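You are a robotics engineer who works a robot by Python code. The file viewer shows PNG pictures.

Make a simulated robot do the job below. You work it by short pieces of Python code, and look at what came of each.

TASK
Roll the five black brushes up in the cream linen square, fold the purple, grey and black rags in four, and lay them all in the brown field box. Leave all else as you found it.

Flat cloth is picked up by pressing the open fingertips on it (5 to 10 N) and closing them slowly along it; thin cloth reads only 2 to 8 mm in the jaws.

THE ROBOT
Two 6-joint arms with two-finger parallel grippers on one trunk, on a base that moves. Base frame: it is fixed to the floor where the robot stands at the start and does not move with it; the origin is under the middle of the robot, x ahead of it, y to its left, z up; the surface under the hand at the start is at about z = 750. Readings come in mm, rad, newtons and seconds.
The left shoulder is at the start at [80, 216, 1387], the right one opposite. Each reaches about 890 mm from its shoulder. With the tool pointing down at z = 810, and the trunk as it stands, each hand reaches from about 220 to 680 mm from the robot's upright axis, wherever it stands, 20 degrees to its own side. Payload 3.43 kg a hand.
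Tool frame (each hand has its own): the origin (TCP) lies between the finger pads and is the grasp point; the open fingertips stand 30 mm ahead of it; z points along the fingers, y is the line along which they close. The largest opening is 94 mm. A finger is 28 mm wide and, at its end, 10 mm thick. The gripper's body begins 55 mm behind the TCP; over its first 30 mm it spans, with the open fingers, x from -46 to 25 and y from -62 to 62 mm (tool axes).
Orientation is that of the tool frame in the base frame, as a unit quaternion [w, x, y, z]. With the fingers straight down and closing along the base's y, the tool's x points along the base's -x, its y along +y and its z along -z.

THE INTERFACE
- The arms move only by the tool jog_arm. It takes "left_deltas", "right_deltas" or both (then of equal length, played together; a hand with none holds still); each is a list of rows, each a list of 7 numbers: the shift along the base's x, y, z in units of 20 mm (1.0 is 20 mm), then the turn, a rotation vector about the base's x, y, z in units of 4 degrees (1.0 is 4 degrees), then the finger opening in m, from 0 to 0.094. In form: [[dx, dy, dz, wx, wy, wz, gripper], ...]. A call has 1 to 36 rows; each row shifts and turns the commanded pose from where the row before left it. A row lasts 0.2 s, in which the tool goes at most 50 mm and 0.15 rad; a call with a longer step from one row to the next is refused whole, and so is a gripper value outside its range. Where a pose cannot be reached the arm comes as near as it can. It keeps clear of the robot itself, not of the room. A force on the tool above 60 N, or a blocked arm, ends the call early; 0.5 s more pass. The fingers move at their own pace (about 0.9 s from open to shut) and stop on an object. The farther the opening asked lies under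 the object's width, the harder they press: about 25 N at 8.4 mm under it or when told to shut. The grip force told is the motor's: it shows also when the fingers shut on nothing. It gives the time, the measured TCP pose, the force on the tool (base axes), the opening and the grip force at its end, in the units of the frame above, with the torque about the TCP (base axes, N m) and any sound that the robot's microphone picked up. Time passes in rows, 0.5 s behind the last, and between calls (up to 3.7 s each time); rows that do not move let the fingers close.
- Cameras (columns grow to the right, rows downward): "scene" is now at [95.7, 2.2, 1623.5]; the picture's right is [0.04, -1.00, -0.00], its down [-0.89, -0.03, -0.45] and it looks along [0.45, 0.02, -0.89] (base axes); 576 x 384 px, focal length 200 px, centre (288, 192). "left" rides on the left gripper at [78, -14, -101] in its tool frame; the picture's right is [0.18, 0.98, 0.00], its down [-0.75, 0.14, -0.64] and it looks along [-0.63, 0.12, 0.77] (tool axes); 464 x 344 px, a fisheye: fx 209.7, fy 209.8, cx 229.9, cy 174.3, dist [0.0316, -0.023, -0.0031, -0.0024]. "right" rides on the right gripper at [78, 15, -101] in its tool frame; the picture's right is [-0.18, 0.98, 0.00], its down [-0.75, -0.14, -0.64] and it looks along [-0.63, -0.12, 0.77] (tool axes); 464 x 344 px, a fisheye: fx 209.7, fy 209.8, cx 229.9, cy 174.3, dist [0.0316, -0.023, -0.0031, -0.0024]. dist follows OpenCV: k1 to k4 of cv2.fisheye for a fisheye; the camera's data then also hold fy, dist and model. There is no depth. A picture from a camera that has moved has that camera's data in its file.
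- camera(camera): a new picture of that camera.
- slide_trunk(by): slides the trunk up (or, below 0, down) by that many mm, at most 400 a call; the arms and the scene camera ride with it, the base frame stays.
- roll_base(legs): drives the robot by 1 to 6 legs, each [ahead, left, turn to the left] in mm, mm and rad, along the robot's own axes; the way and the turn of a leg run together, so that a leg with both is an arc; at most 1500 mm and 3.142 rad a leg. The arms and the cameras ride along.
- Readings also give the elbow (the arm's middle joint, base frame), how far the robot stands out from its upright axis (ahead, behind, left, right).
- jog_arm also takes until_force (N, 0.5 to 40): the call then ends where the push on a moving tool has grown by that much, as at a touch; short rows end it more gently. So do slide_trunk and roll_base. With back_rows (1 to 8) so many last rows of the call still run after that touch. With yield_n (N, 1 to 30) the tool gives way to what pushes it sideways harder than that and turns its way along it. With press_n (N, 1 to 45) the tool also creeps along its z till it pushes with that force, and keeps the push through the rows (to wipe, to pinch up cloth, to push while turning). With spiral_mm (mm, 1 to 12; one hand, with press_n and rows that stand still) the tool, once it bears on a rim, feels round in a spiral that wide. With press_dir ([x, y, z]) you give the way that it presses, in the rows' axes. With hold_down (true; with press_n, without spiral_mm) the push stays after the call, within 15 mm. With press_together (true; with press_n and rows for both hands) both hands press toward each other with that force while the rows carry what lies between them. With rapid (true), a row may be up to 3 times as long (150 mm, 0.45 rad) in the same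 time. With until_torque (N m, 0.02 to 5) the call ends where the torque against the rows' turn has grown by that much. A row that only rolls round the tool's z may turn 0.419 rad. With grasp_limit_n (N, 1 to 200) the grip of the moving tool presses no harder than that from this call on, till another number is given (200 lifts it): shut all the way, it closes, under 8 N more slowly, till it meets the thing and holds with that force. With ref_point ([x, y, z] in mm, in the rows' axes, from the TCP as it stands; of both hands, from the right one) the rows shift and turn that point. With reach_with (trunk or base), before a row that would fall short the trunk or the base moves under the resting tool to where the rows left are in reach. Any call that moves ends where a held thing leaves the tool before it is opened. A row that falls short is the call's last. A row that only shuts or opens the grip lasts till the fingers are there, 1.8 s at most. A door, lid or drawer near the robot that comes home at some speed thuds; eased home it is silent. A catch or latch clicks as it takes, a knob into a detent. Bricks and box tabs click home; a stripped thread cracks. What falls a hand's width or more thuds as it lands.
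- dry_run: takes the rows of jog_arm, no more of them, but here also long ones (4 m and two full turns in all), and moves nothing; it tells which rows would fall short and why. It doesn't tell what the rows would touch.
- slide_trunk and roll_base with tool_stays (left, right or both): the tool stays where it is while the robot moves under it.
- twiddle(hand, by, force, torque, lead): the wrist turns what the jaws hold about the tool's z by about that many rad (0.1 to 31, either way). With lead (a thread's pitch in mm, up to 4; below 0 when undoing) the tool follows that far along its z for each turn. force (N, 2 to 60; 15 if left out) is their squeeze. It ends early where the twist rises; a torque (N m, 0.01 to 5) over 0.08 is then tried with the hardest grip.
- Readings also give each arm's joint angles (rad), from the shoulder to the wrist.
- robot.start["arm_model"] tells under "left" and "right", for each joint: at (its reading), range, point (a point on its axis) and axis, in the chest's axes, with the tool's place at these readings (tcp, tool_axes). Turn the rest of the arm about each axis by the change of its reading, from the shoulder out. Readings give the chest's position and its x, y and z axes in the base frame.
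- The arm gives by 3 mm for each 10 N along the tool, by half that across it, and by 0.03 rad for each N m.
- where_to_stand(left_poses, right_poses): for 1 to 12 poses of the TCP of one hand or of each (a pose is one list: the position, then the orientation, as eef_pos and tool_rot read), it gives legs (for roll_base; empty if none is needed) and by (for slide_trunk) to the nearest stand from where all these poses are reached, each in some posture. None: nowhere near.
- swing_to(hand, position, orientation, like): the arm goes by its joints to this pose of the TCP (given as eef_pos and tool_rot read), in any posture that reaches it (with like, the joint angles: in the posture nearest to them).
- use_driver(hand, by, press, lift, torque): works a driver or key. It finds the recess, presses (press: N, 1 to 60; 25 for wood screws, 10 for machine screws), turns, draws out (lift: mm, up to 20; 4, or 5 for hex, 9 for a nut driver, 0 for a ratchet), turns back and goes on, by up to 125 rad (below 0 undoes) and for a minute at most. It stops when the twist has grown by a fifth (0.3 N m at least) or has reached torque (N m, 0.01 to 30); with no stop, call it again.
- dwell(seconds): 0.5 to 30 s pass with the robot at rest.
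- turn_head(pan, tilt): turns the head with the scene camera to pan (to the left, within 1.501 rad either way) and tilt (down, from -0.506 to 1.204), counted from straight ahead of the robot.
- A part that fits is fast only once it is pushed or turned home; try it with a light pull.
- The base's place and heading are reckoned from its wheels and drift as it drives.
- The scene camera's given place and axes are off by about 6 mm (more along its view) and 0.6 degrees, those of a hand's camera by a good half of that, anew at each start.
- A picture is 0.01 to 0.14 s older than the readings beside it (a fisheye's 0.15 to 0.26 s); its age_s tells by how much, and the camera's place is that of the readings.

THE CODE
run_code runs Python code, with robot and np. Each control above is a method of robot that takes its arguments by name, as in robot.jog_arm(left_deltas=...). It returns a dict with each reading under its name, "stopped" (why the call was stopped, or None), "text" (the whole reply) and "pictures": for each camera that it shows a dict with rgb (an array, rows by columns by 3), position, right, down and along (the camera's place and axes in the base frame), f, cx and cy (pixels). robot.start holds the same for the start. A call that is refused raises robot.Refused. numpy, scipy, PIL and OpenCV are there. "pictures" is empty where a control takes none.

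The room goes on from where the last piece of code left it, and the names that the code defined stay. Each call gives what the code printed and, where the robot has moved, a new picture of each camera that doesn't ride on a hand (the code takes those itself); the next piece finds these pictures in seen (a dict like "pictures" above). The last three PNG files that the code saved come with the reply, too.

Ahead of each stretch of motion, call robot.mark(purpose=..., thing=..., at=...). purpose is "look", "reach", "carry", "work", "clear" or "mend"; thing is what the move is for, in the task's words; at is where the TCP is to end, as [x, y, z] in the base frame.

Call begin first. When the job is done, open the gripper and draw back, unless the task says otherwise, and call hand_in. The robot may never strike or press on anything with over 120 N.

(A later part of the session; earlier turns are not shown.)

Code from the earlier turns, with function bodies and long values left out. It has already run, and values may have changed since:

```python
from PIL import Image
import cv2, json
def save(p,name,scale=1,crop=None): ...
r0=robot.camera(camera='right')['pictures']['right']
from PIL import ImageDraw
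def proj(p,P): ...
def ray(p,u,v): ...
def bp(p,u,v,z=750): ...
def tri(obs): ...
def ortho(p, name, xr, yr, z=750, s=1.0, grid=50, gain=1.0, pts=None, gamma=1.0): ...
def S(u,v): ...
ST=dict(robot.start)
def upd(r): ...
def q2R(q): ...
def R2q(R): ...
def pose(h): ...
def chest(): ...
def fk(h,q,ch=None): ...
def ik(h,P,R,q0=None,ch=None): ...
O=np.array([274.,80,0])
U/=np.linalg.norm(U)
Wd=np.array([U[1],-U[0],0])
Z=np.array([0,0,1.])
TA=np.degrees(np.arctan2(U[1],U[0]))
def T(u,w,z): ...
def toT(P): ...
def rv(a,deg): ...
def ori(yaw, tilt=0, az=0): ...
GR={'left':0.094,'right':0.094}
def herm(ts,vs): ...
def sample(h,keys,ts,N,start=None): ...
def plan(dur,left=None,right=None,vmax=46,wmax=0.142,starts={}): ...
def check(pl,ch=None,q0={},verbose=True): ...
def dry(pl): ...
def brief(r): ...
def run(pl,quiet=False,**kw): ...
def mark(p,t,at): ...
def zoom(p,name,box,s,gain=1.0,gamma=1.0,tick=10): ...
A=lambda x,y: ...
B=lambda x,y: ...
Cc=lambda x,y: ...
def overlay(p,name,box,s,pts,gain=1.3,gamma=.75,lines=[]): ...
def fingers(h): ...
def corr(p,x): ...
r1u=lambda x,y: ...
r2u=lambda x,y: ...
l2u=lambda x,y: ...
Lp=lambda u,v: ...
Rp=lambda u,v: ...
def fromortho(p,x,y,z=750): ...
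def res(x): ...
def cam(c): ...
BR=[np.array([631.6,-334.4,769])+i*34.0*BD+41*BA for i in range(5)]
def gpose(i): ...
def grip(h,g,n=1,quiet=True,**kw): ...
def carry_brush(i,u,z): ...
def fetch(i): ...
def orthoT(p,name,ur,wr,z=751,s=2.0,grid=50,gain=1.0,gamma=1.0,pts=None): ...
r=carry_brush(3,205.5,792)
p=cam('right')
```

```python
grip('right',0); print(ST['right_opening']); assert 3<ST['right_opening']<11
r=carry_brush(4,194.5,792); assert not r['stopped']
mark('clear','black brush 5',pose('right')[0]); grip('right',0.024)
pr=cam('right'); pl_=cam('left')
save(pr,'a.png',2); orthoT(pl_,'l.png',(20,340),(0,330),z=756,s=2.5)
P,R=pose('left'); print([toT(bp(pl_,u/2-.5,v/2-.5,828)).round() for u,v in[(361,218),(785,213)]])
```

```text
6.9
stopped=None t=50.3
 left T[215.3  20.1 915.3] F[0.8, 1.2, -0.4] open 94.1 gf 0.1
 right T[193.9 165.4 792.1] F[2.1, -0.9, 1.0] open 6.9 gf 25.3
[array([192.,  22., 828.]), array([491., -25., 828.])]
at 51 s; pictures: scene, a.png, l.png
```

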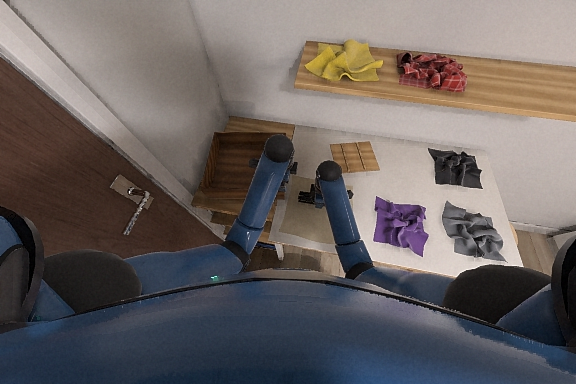

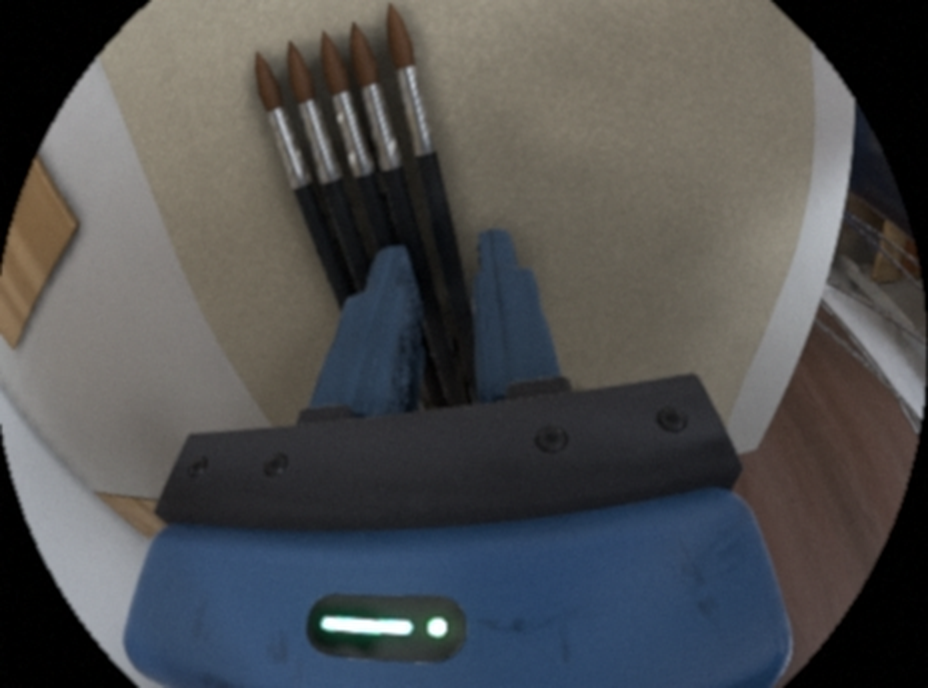

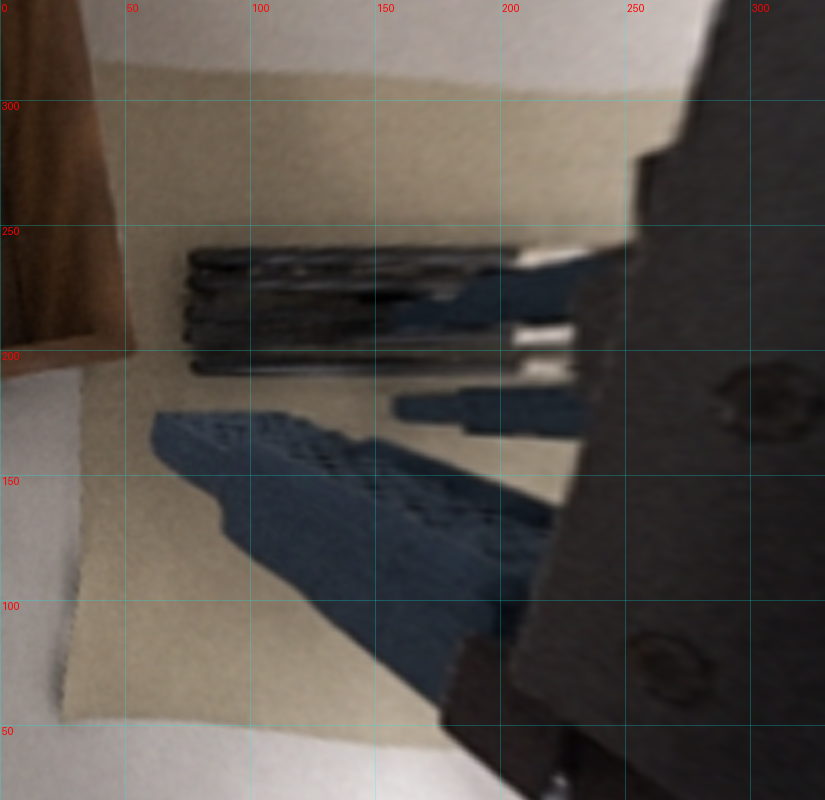

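```python
RLv=ori(-90+TA); RRv=ori(90+TA)
eL=T(312.5-19.5,92,787); eR=T(304-19.5,242,787)
pl=plan([3,4,4],left=[(T(235,45,905),None,0.028),(T(285,88,838),RLv,0.028),(eL,RLv,0.028)],right=[(T(200,172,815),None,0.024),(T(272,232,812),RRv,0.028),(eR,RRv,0.028)])
check(pl); print(robot.dry_run(left_deltas=pl['left'][0],right_deltas=pl['right'][0])['text'])
mark('reach','cream linen square',eR); run(pl)
pr=cam('right'); pl_=cam('left')
orthoT(pr,'a.png',(170,370),(150,350),z=751,s=4,grid=10,gain=1.3);orthoT(pl_,'b.png',(170,370),(0,200),z=751,s=4,grid=10,gain=1.3)
```

```text
left rows 11 ikerr 0.0 shelf 69 elbow z 949 maxdq 0.19 q5min 1.65 qend [-0.52  0.56  0.    1.09  0.   -1.65 -1.19]
right rows 11 ikerr 0.0 shelf 97 elbow z 934 maxdq 0.07 q5min 1.82 qend [-0.04  0.25  0.    1.57  0.   -1.82 -1.39]
every row is in reach
stopped=None t=54.2
 left T[292.5  92.2 786.6] F[-0.1, 0.8, -0.6] open 28.3 gf 0.0
 right T[284.2 241.8 787.5] F[0.8, 1.4, 1.6] open 27.8 gf 0.1
at 54 s; pictures: scene, a.png, b.png
```

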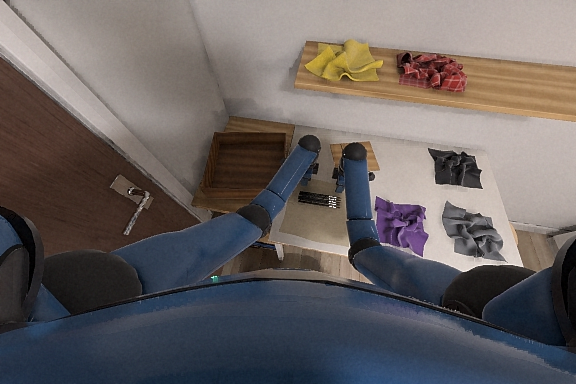

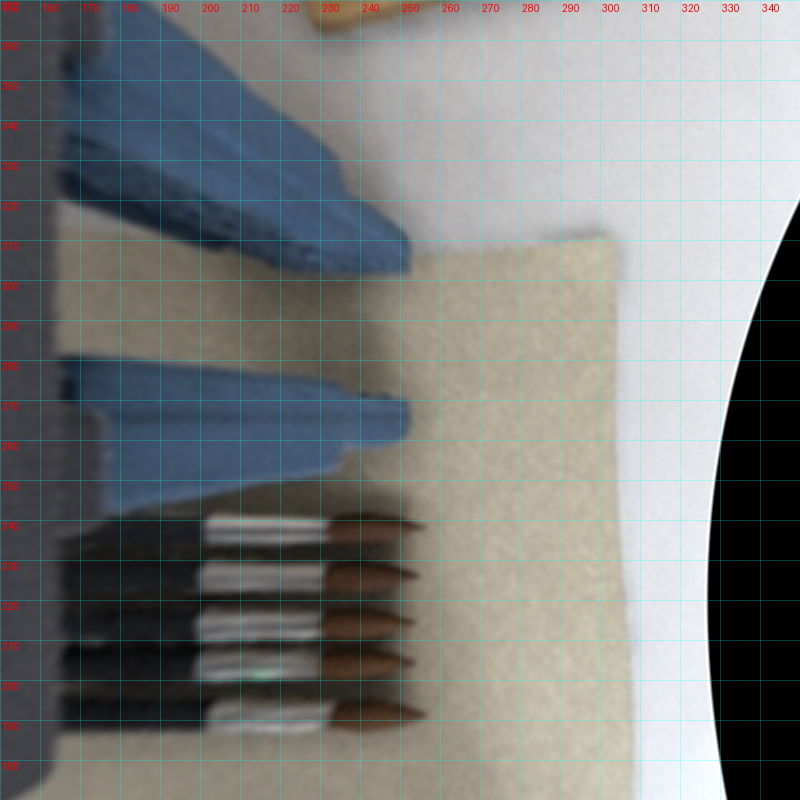

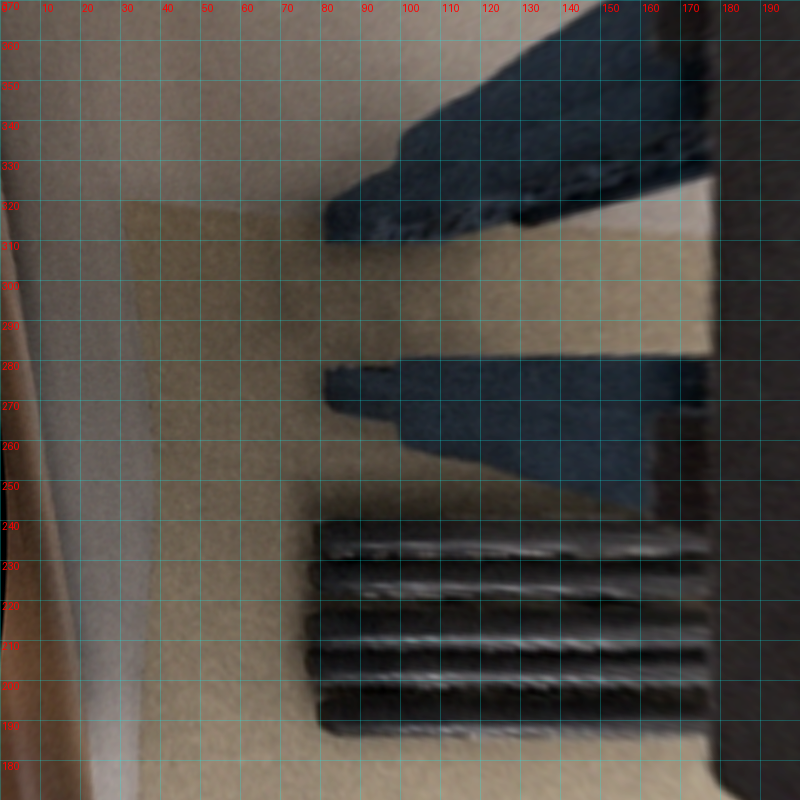

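```python
def pinch(hs,g0,n=7,wait=5,steps=5,shift={},**kw):
    gs=[g0]*wait+list(np.linspace(g0,0,steps+1)[1:])+[0]
    d={}
    for h in hs:
        sh=np.array(shift.get(h,[0,0,0]),float)/20/steps
        d[h+'_deltas']=[[*(sh if wait<=i<wait+steps else [0,0,0]),0,0,0,float(g)] for i,g in enumerate(gs)]
        d[h+'_deltas']=[[float(x) for x in r] for r in d[h+'_deltas']]
    r=upd(robot.jog_arm(**d,press_n=n,**kw))
    for h in hs: GR[h]=0.0
    brief(r); return r
mark('work','cream linen square',T(284,242,780))
pinch(['left','right'],0.028)
pr=cam('right'); pl_=cam('left')
zoom(pr,'a.png',(100,0,360,220),4,1.3,.8,50); zoom(pl_,'b.png',(100,0,360,220),4,1.3,.8,50)
```

```text
stopped=None t=58.1
 left T[293.3  92.5 781.1] F[1.1, -0.1, 7.0] open 0.0 gf 20.3
 right T[284.6 241.1 781.4] F[2.4, -1.1, 6.3] open 0.0 gf 14.9
at 58 s; pictures: scene, a.png, b.png
```

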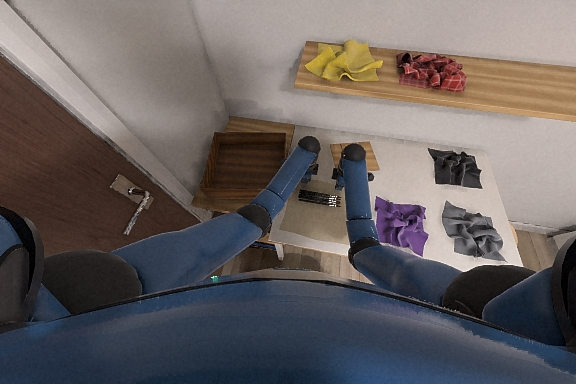

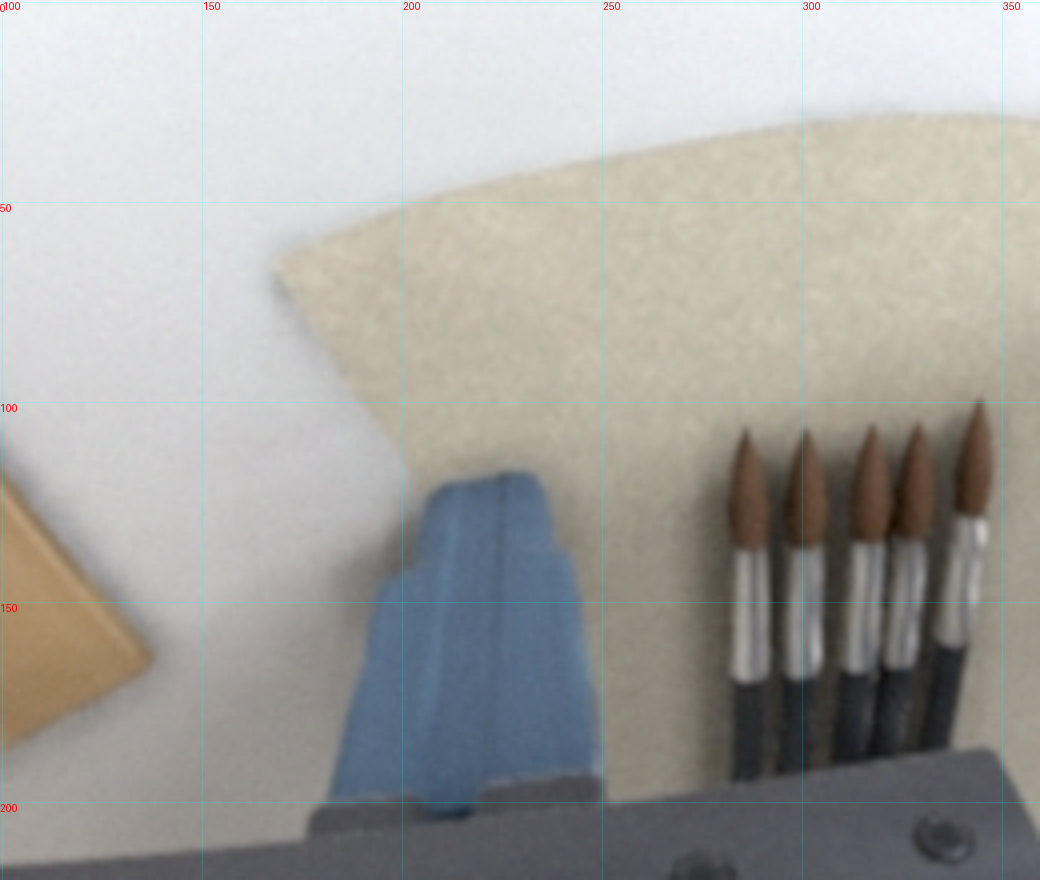

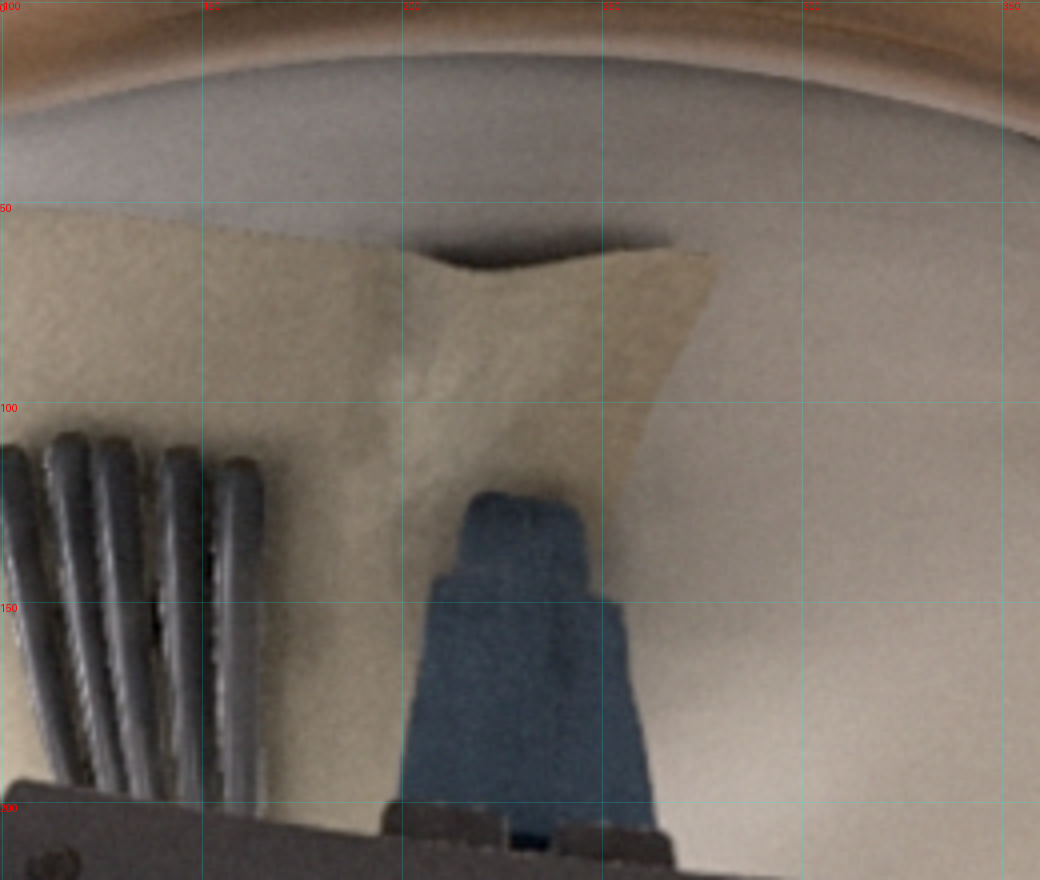

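```python
orthoT(pr,'a.png',(130,370),(150,350),z=751,s=4,grid=10,gain=1.3);orthoT(pl_,'b.png',(130,370),(0,200),z=751,s=4,grid=10,gain=1.3)
for h in('left','right'): print(h,pose(h)[1][:,2],ST[h+'_torque'])
zoom(r0,'c.png',(110,0,320,170),6,1.4,.8,1000)
```

```text
left [ 0.00956835 -0.00493709 -0.99994203] [0.08, 0.04, -0.11]
right [ 0.00241662 -0.00584266 -0.99998001] [0.26, 0.2, -0.22]
at 58 s; pictures: a.png, b.png, c.png
```

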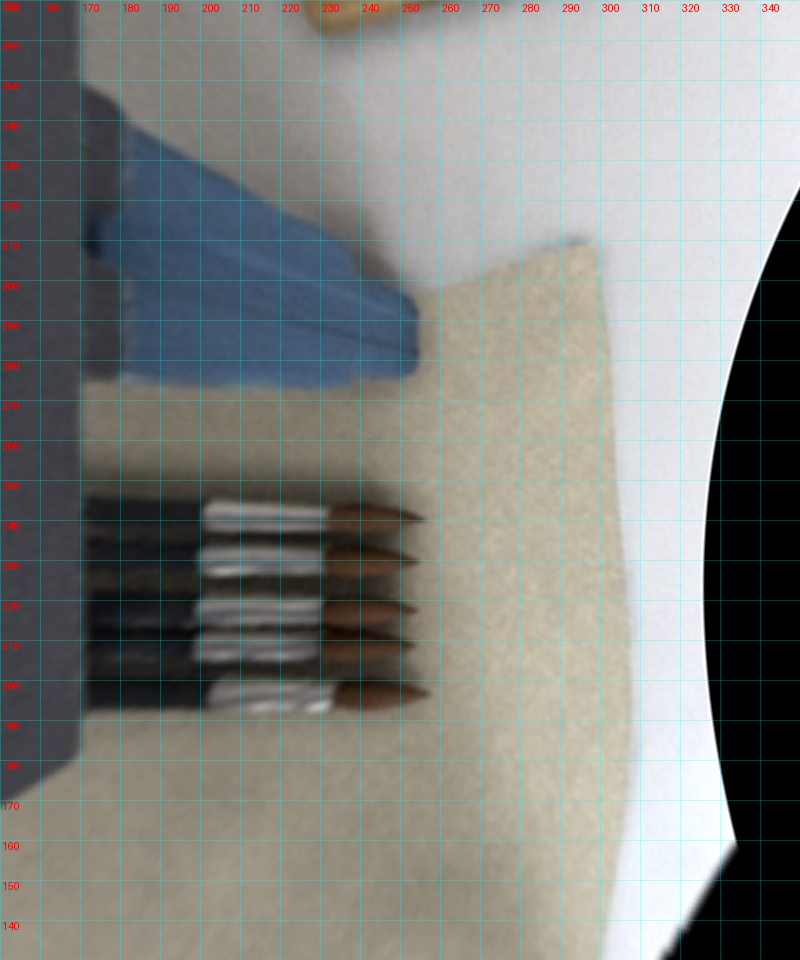

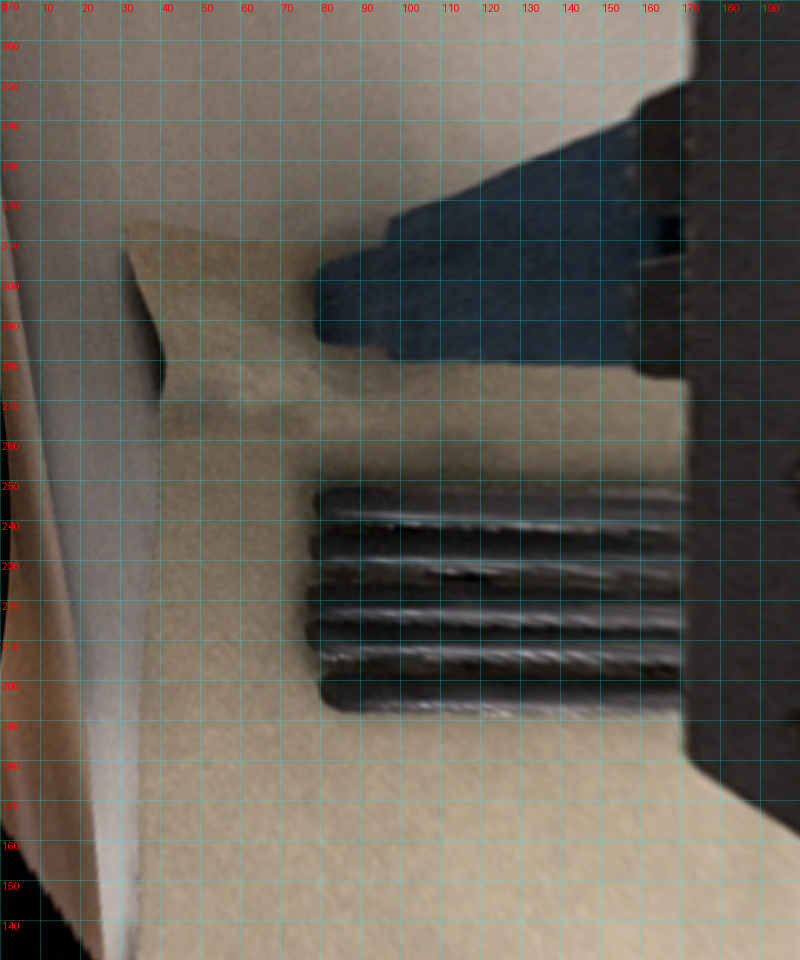

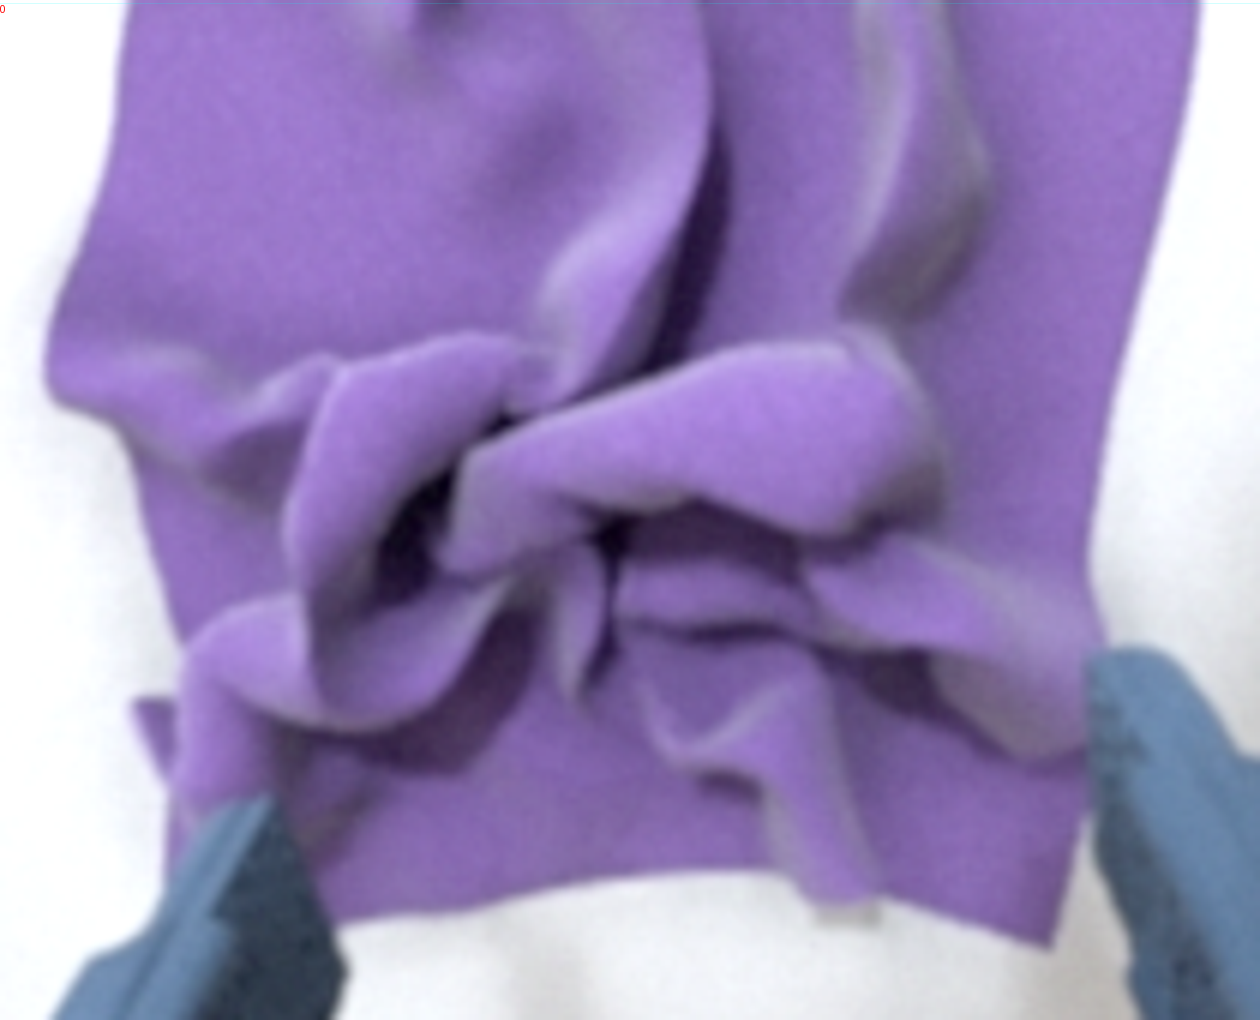

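```python
a=toT(pose('left')[0]); b=toT(pose('right')[0])
pl=plan([3],left=[(T(a[0]-3,a[1],797),RLv)],right=[(T(b[0]-3,b[1],797),RRv)])
mark('work','cream linen square',T(b[0]-3,b[1],797)); run(pl)
pr=cam('right'); pl_=cam('left')
zoom(pr,'a.png',(100,0,360,220),4,1.3,.8,50); zoom(pl_,'b.png',(100,0,360,220),4,1.3,.8,50)
```

```text
stopped=None t=59.2
 left T[289.6  91.8 792.7] F[-0.3, -0.8, -2.1] open 0.0 gf 19.7
 right T[281.4 242.1 793.2] F[-0.4, -0.3, -1.2] open 0.0 gf 16.2
at 59 s; pictures: scene, a.png, b.png
```

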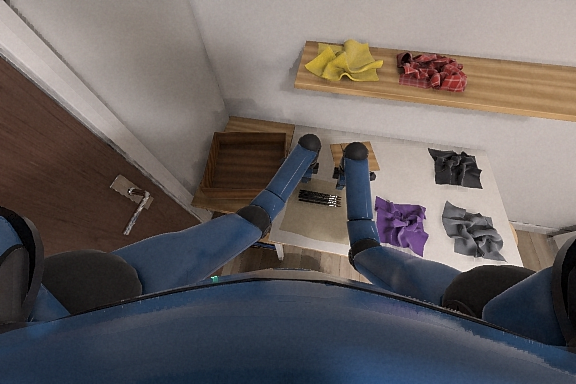

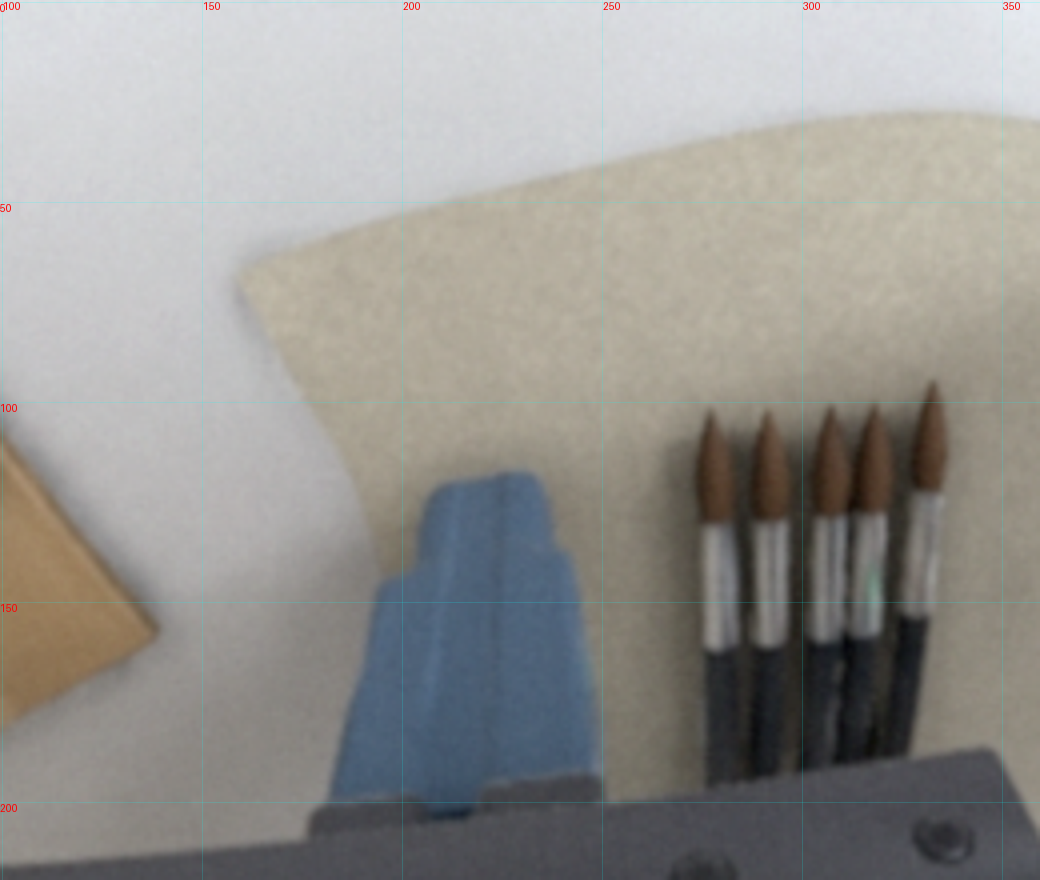

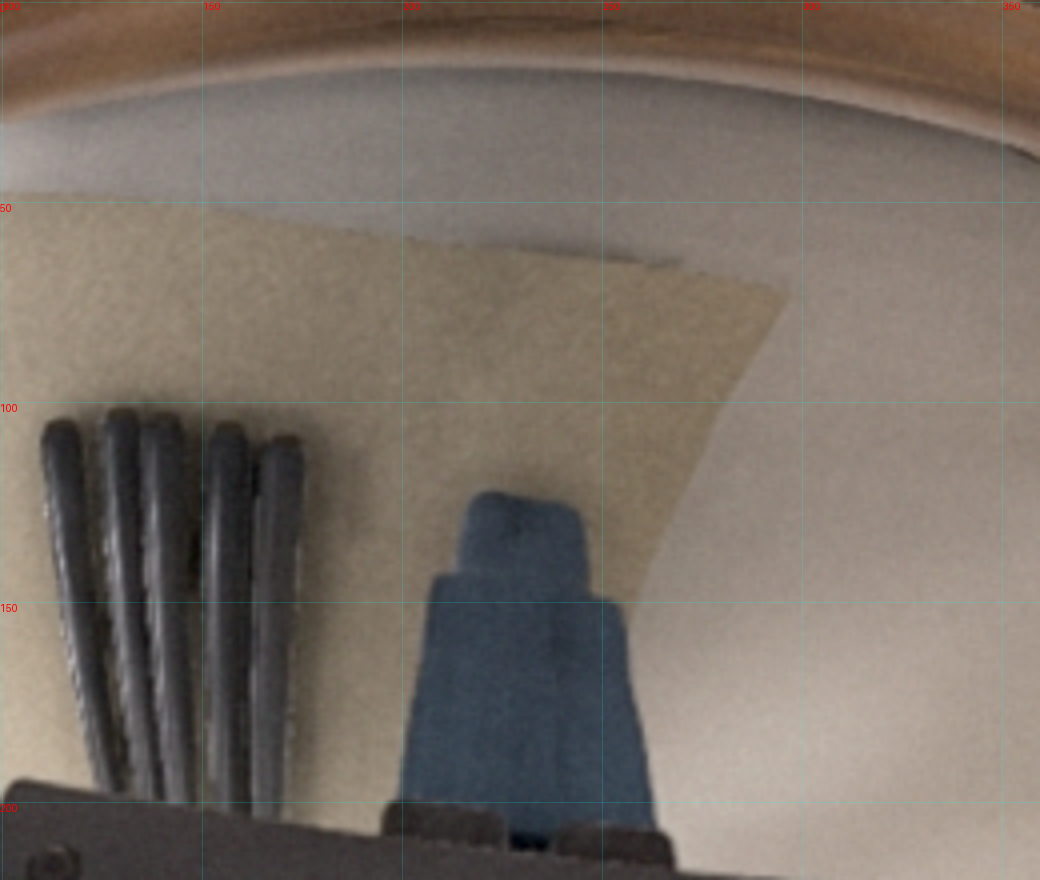

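```python
RV=ori(TA)
eL=T(304,78,785); eR=T(295,259,785)
pl=plan([4,7,2],left=[(T(296,80,797),ori(TA-72),0.062),(T(304,78,794),ori(TA-6),0.062),(eL,RV,0.062)],right=[(T(288,258,797),ori(TA+72),0.062),(T(295,259,794),ori(TA+6),0.062),(eR,RV,0.062)])
check(pl)
L=pl['left'][0]+[list(np.r_[Wd*20/20,0,0,0,0])]; Rr_=pl['right'][0]+[list(np.r_[-Wd*20/20,0,0,0,0])]
print(robot.dry_run(left_deltas=[[float(x) for x in r] for r in L],right_deltas=[[float(x) for x in r] for r in Rr_])['text'])
mark('mend','cream linen square',eR); run(pl)
pr=cam('right'); pl_=cam('left')
orthoT(pr,'a.png',(200,370),(170,370),z=751,s=4,grid=10,gain=1.3);orthoT(pl_,'b.png',(200,370),(0,200),z=751,s=4,grid=10,gain=1.3)
```

```text
left rows 19 ikerr 0.0 shelf 93 elbow z 1002 maxdq 0.14 q5min 1.63 qend [-0.49  0.58  0.    1.05 -0.   -1.63  0.34]
right rows 19 ikerr 0.0 shelf 97 elbow z 949 maxdq 0.14 q5min 1.8 qend [ 0.01  0.27  0.    1.53  0.   -1.8   0.14]
every row is in reach
stopped=None t=63.3
 left T[304.2  78.4 785.8] F[1.2, -0.3, -1.3] open 62.1 gf 0.0
 right T[295.  259.1 784.8] F[0.2, -0.4, 0.6] open 61.6 gf 0.0
at 63 s; pictures: scene, a.png, b.png
```

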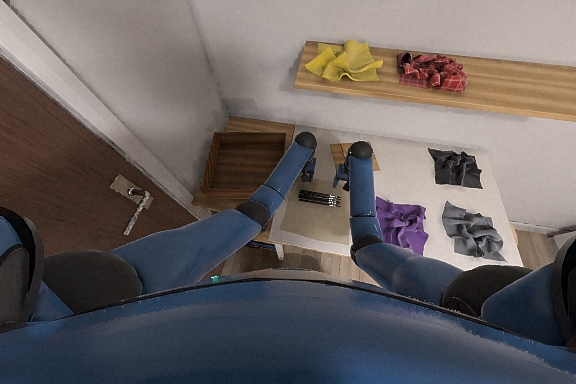

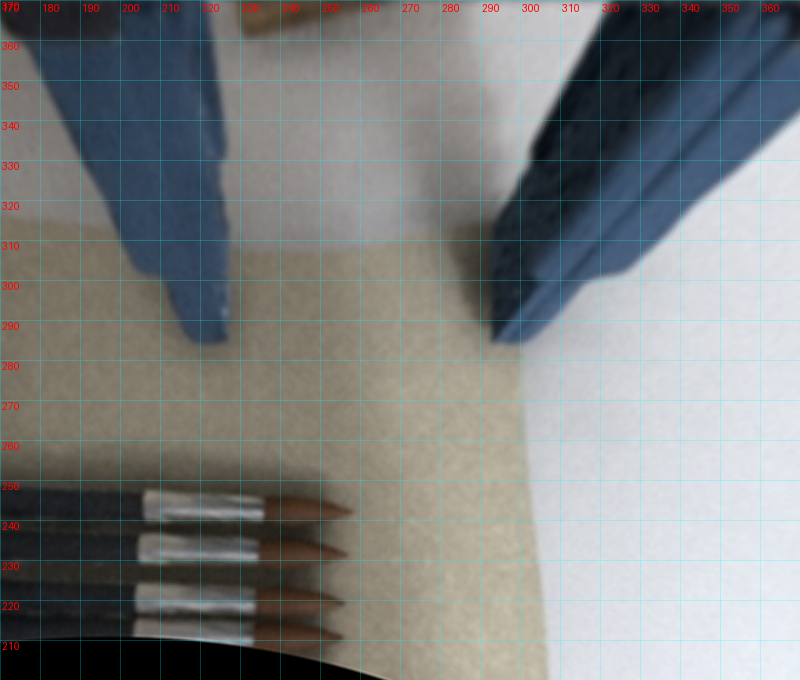

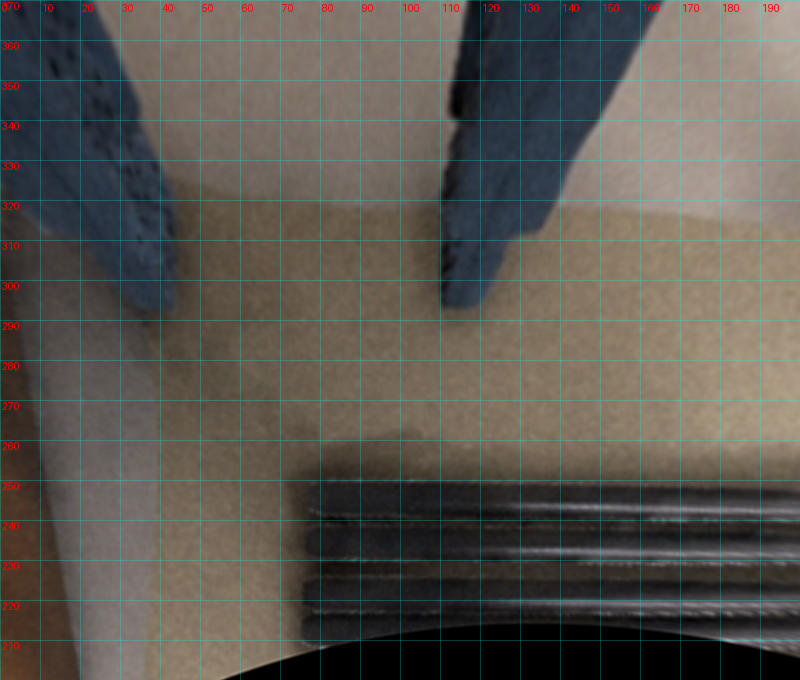

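```python
def pinch(hs,g0,n=8,wait=4,steps=8,shift={},pre={},**kw):
    d={}
    for h in hs:
        g=g0[h] if isinstance(g0,dict) else g0
        gs=[g]*wait+list(np.linspace(g,0,steps+1)[1:])+[0]
        sh=np.array(shift.get(h,[0,0,0]),float)/20/steps
        rows=np.zeros((len(gs),7)); rows[:,6]=gs; rows[wait+1:wait+steps+1,:3]=sh; rows[0,:3]=np.array(pre.get(h,[0,0,0]),float)/20
        d[h+'_deltas']=rows.tolist()
    r=upd(robot.jog_arm(**d,press_n=n,**kw))
    for h in hs: GR[h]=0.0
    brief(r); return r
mark('work','cream linen square',T(299,239,781))
pinch(['left','right'],0.062,steps=12,shift={'left':20*Wd,'right':-20*Wd},pre={'left':4*U+Wd,'right':3*U-Wd})
pr=cam('right'); pl_=cam('left')
zoom(pr,'a.png',(100,0,360,220),4,1.3,.8,50); zoom(pl_,'b.png',(100,0,360,220),4,1.3,.8,50)
```

```text
stopped=None t=67.5
 left T[309.1  99.5 781.2] F[1.0, 4.6, 8.0] open 2.5 gf 24.7
 right T[297.8 237.3 781.4] F[1.2, -1.7, 7.5] open 2.3 gf 25.2
at 68 s; pictures: scene, a.png, b.png
```

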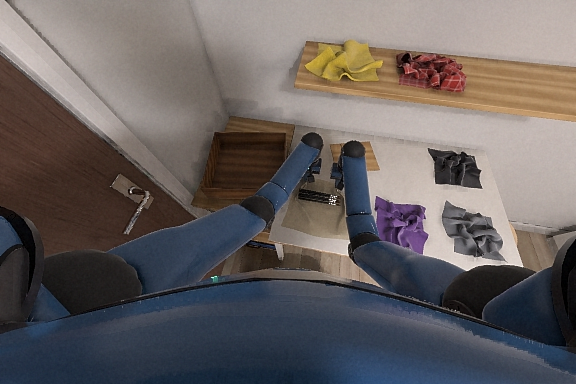

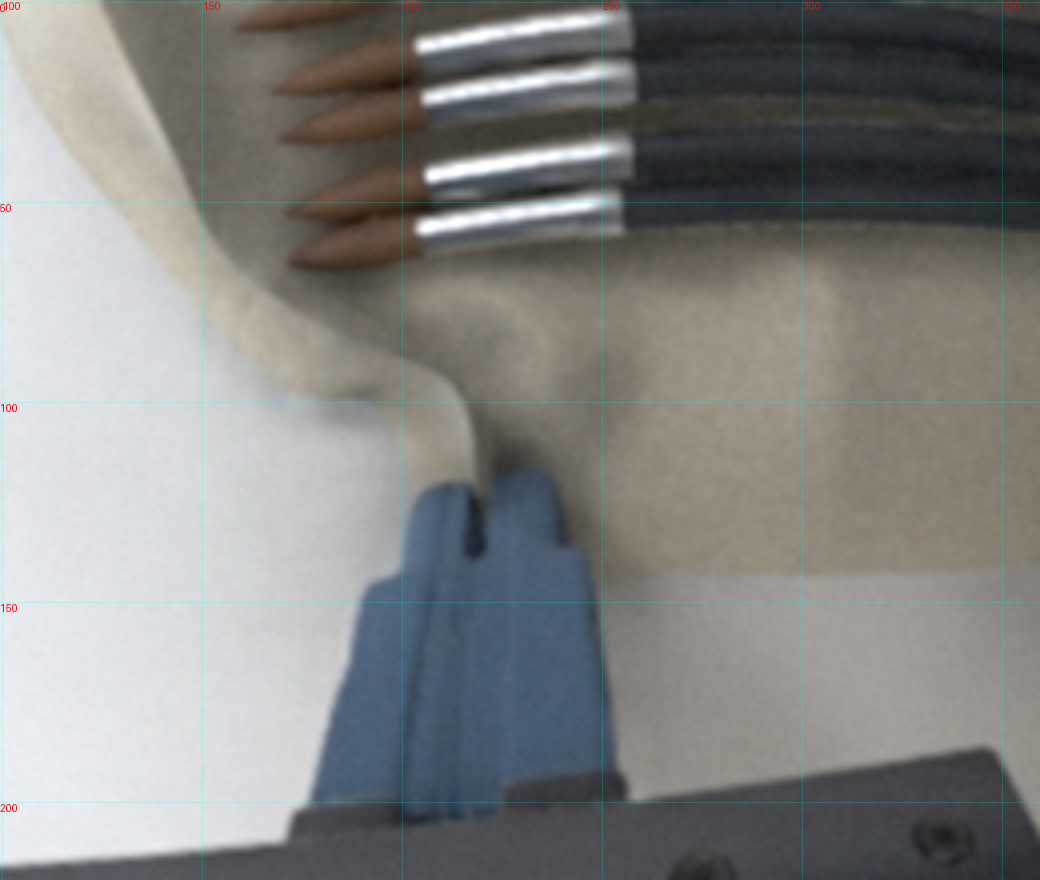

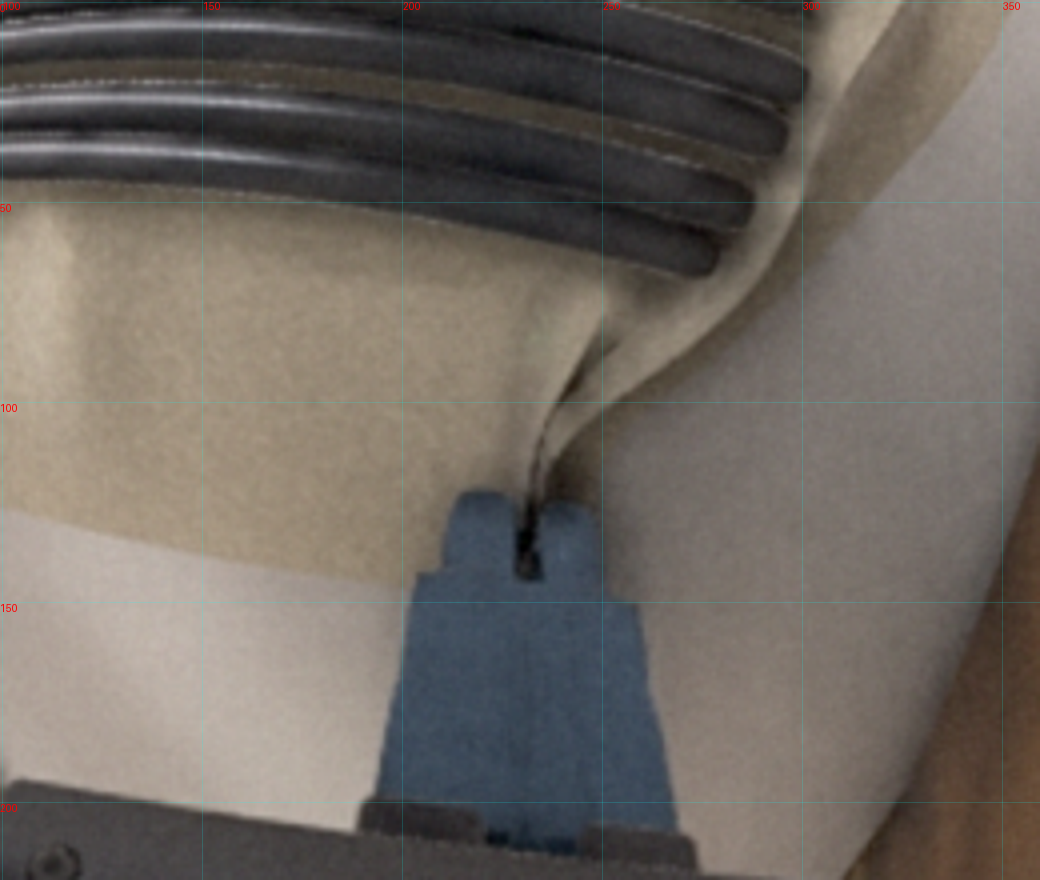

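```python
def tipkey(u,w,z,R,g=None): return (T(u,w,z)-30*R[:,2],R,g)
def pressed(hs,d=4): return {h:(pose(h)[0]+d*pose(h)[1][:,2],pose(h)[1]) for h in hs}
def tipT(h): P,R=pose(h); return toT(P+30*R[:,2])
arc=[(292,775,6),(255,796,18),(215,790,32),(182,767,42)]
KL=[tipkey(u+(4 if i==0 else 1),100,z,ori(TA,t,TA)) for i,(u,z,t) in enumerate(arc)]
KR=[tipkey(u-(4 if i==0 else 1),237,z,ori(TA,t,TA)) for i,(u,z,t) in enumerate(arc)]
pl=plan([3,3,3,4],left=KL,right=KR,starts=pressed(['left','right']))
check(pl); t=robot.dry_run(left_deltas=pl['left'][0],right_deltas=pl['right'][0])['text']; print(t)
if 'every row' in t:
    mark('work','cream linen square',KR[-1][0]); run(pl)
    pr=cam('right'); pl_=cam('left'); print(tipT('left'),tipT('right'))
    save(pr,'a.png',2); save(pl_,'b.png',2); zoom(cam('scene'),'c.png',(260,150,380,260),8,tick=1000)
```

```text
left rows 13 ikerr 0.0 shelf 101 elbow z 928 maxdq 0.14 q5min 1.18 qend [-0.86 -0.11  0.    1.84 -0.49 -1.18  0.78]
right rows 13 ikerr 0.0 shelf 107 elbow z 928 maxdq 0.12 q5min 1.0 qend [-0.3  -0.45  0.    2.11 -0.34 -1.    0.53]
every row is in reach
stopped=None t=70.7
 left T[162.9 100.9 789.3] F[0.0, -0.1, 4.4] open 2.5 gf 24.9
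 right T[160.  236.9 788.4] F[1.2, -0.8, 1.9] open 2.3 gf 25.0
[182.92232234 101.16117331 766.99586549] [180.00001419 236.93562989 766.03700906]
at 71 s; pictures: scene, a.png, b.png, c.png
```

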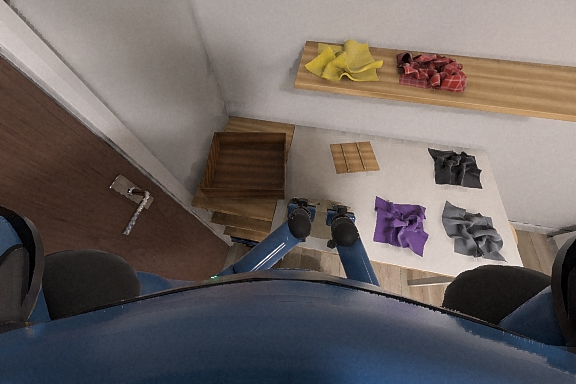

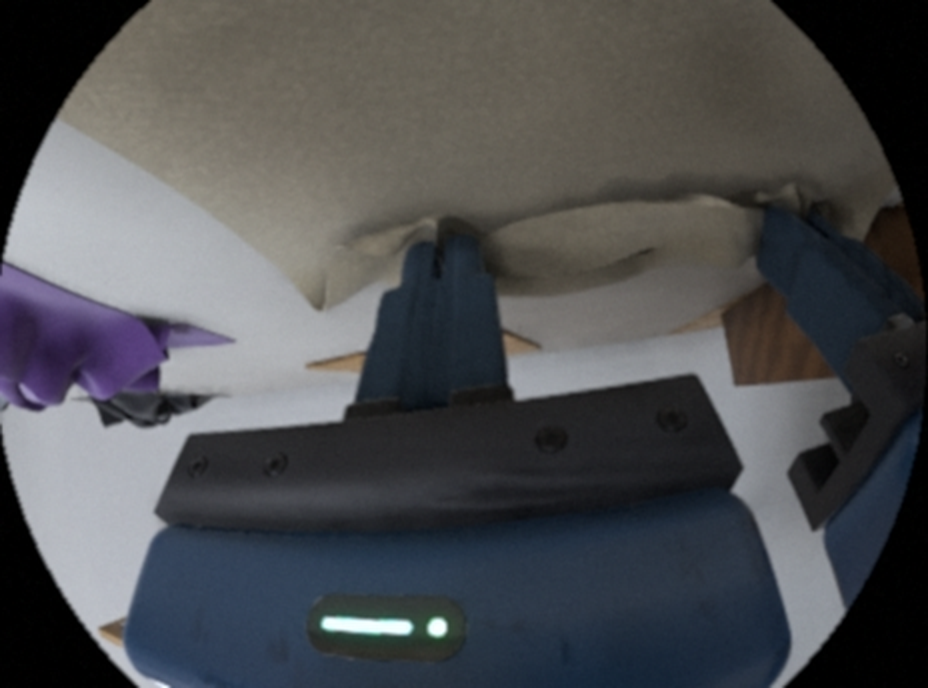

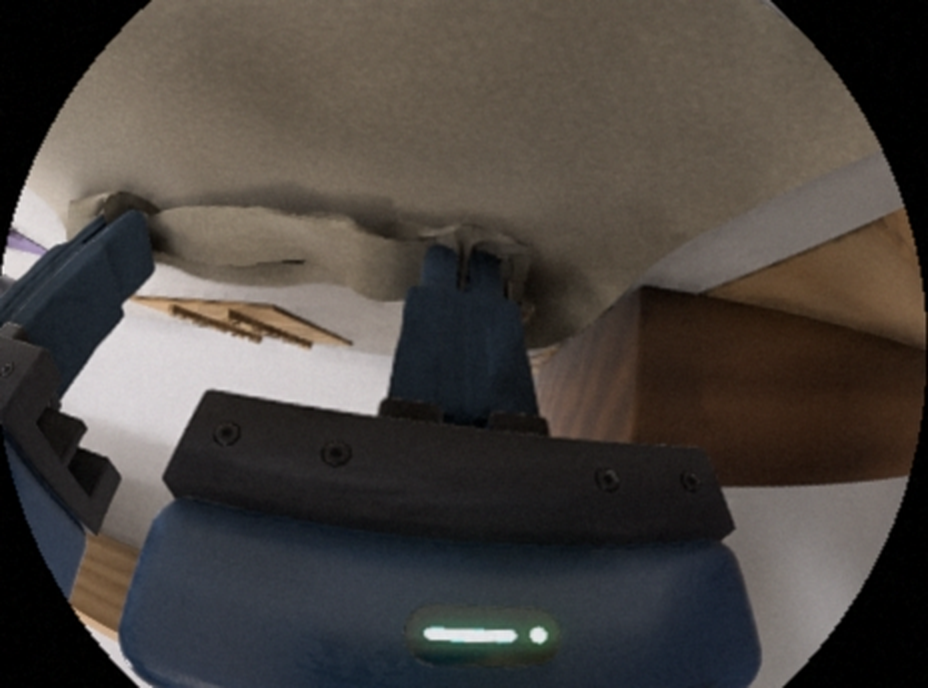

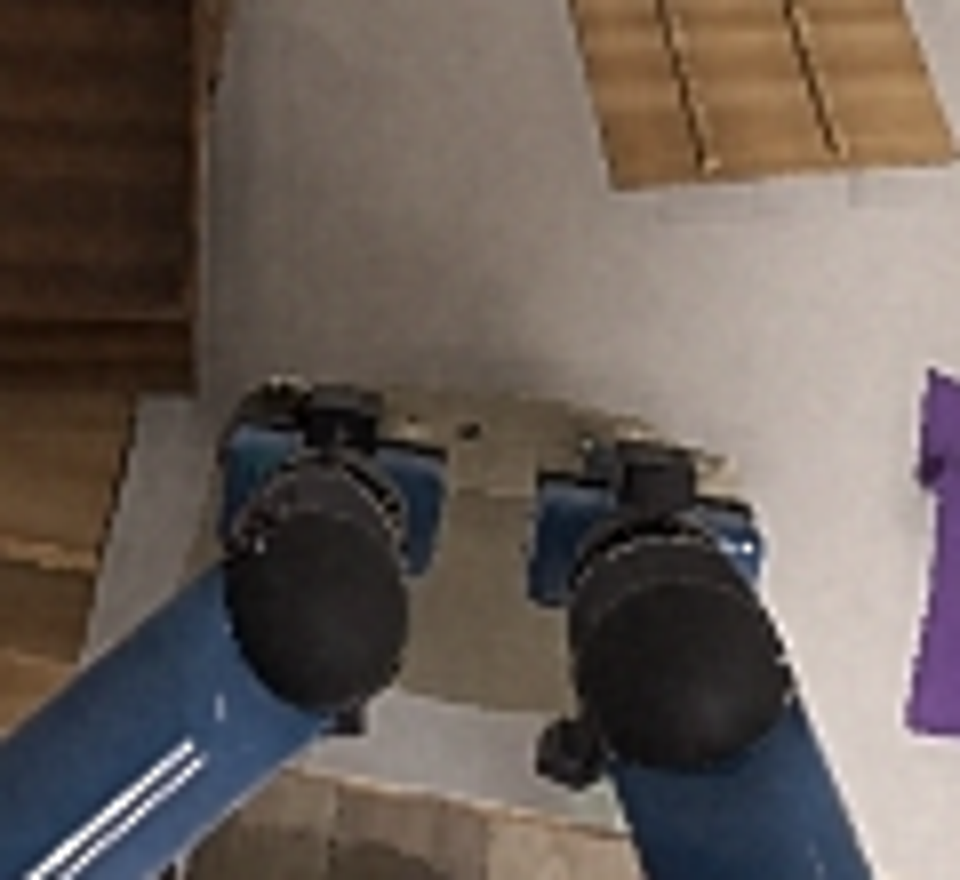

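```python
c0,C0=chest(); print(toT(c0))
def tiltrange(h,u,w,ch,yw,z=756):
    q=np.array([0,.4,0,1.3,0,-1.7,-1.3]); R=ori(yw+TA); qv,e=ik(h,T(u,w,z)-30*R[:,2],R,q,ch)
    out=[]
    for sg in(-1,1):
        q=qv; last=None
        for tl in range(0,80,4):
            R=ori(yw+TA,sg*tl,TA); q,e=ik(h,T(u,w,z)-30*R[:,2],R,q,ch)
            if e>.5 or q[3]<.25: break
            last=sg*tl
        out.append(last)
    return out
for dz in(0,40,80,120):
    ch=(c0+[0,0,dz],C0)
    print(dz,[(u,tiltrange('left',u,150,ch,-90),tiltrange('right',u,285,ch,90)) for u in(130,170,210)])
orthoT(cam('scene'),'a.png',(0,350),(0,420),s=2.5,z=760)
```

```text
[-260.27947267  117.87741984 1292.2       ]
0 [(130, [-20, 76], [-4, 76]), (170, [-36, 76], [-8, 76]), (210, [-28, 76], [-8, 76])]
40 [(130, [-40, 76], [-16, 76]), (170, [-32, 76], [-16, 76]), (210, [-24, 76], [-20, 76])]
80 [(130, [-32, 76], [-28, 76]), (170, [-24, 76], [-48, 76]), (210, [-16, 76], [-40, 76])]
120 [(130, [-24, 76], [-48, 76]), (170, [-16, 76], [-40, 76]), (210, [-8, 76], [-32, 76])]
at 71 s; pictures: a.png
```

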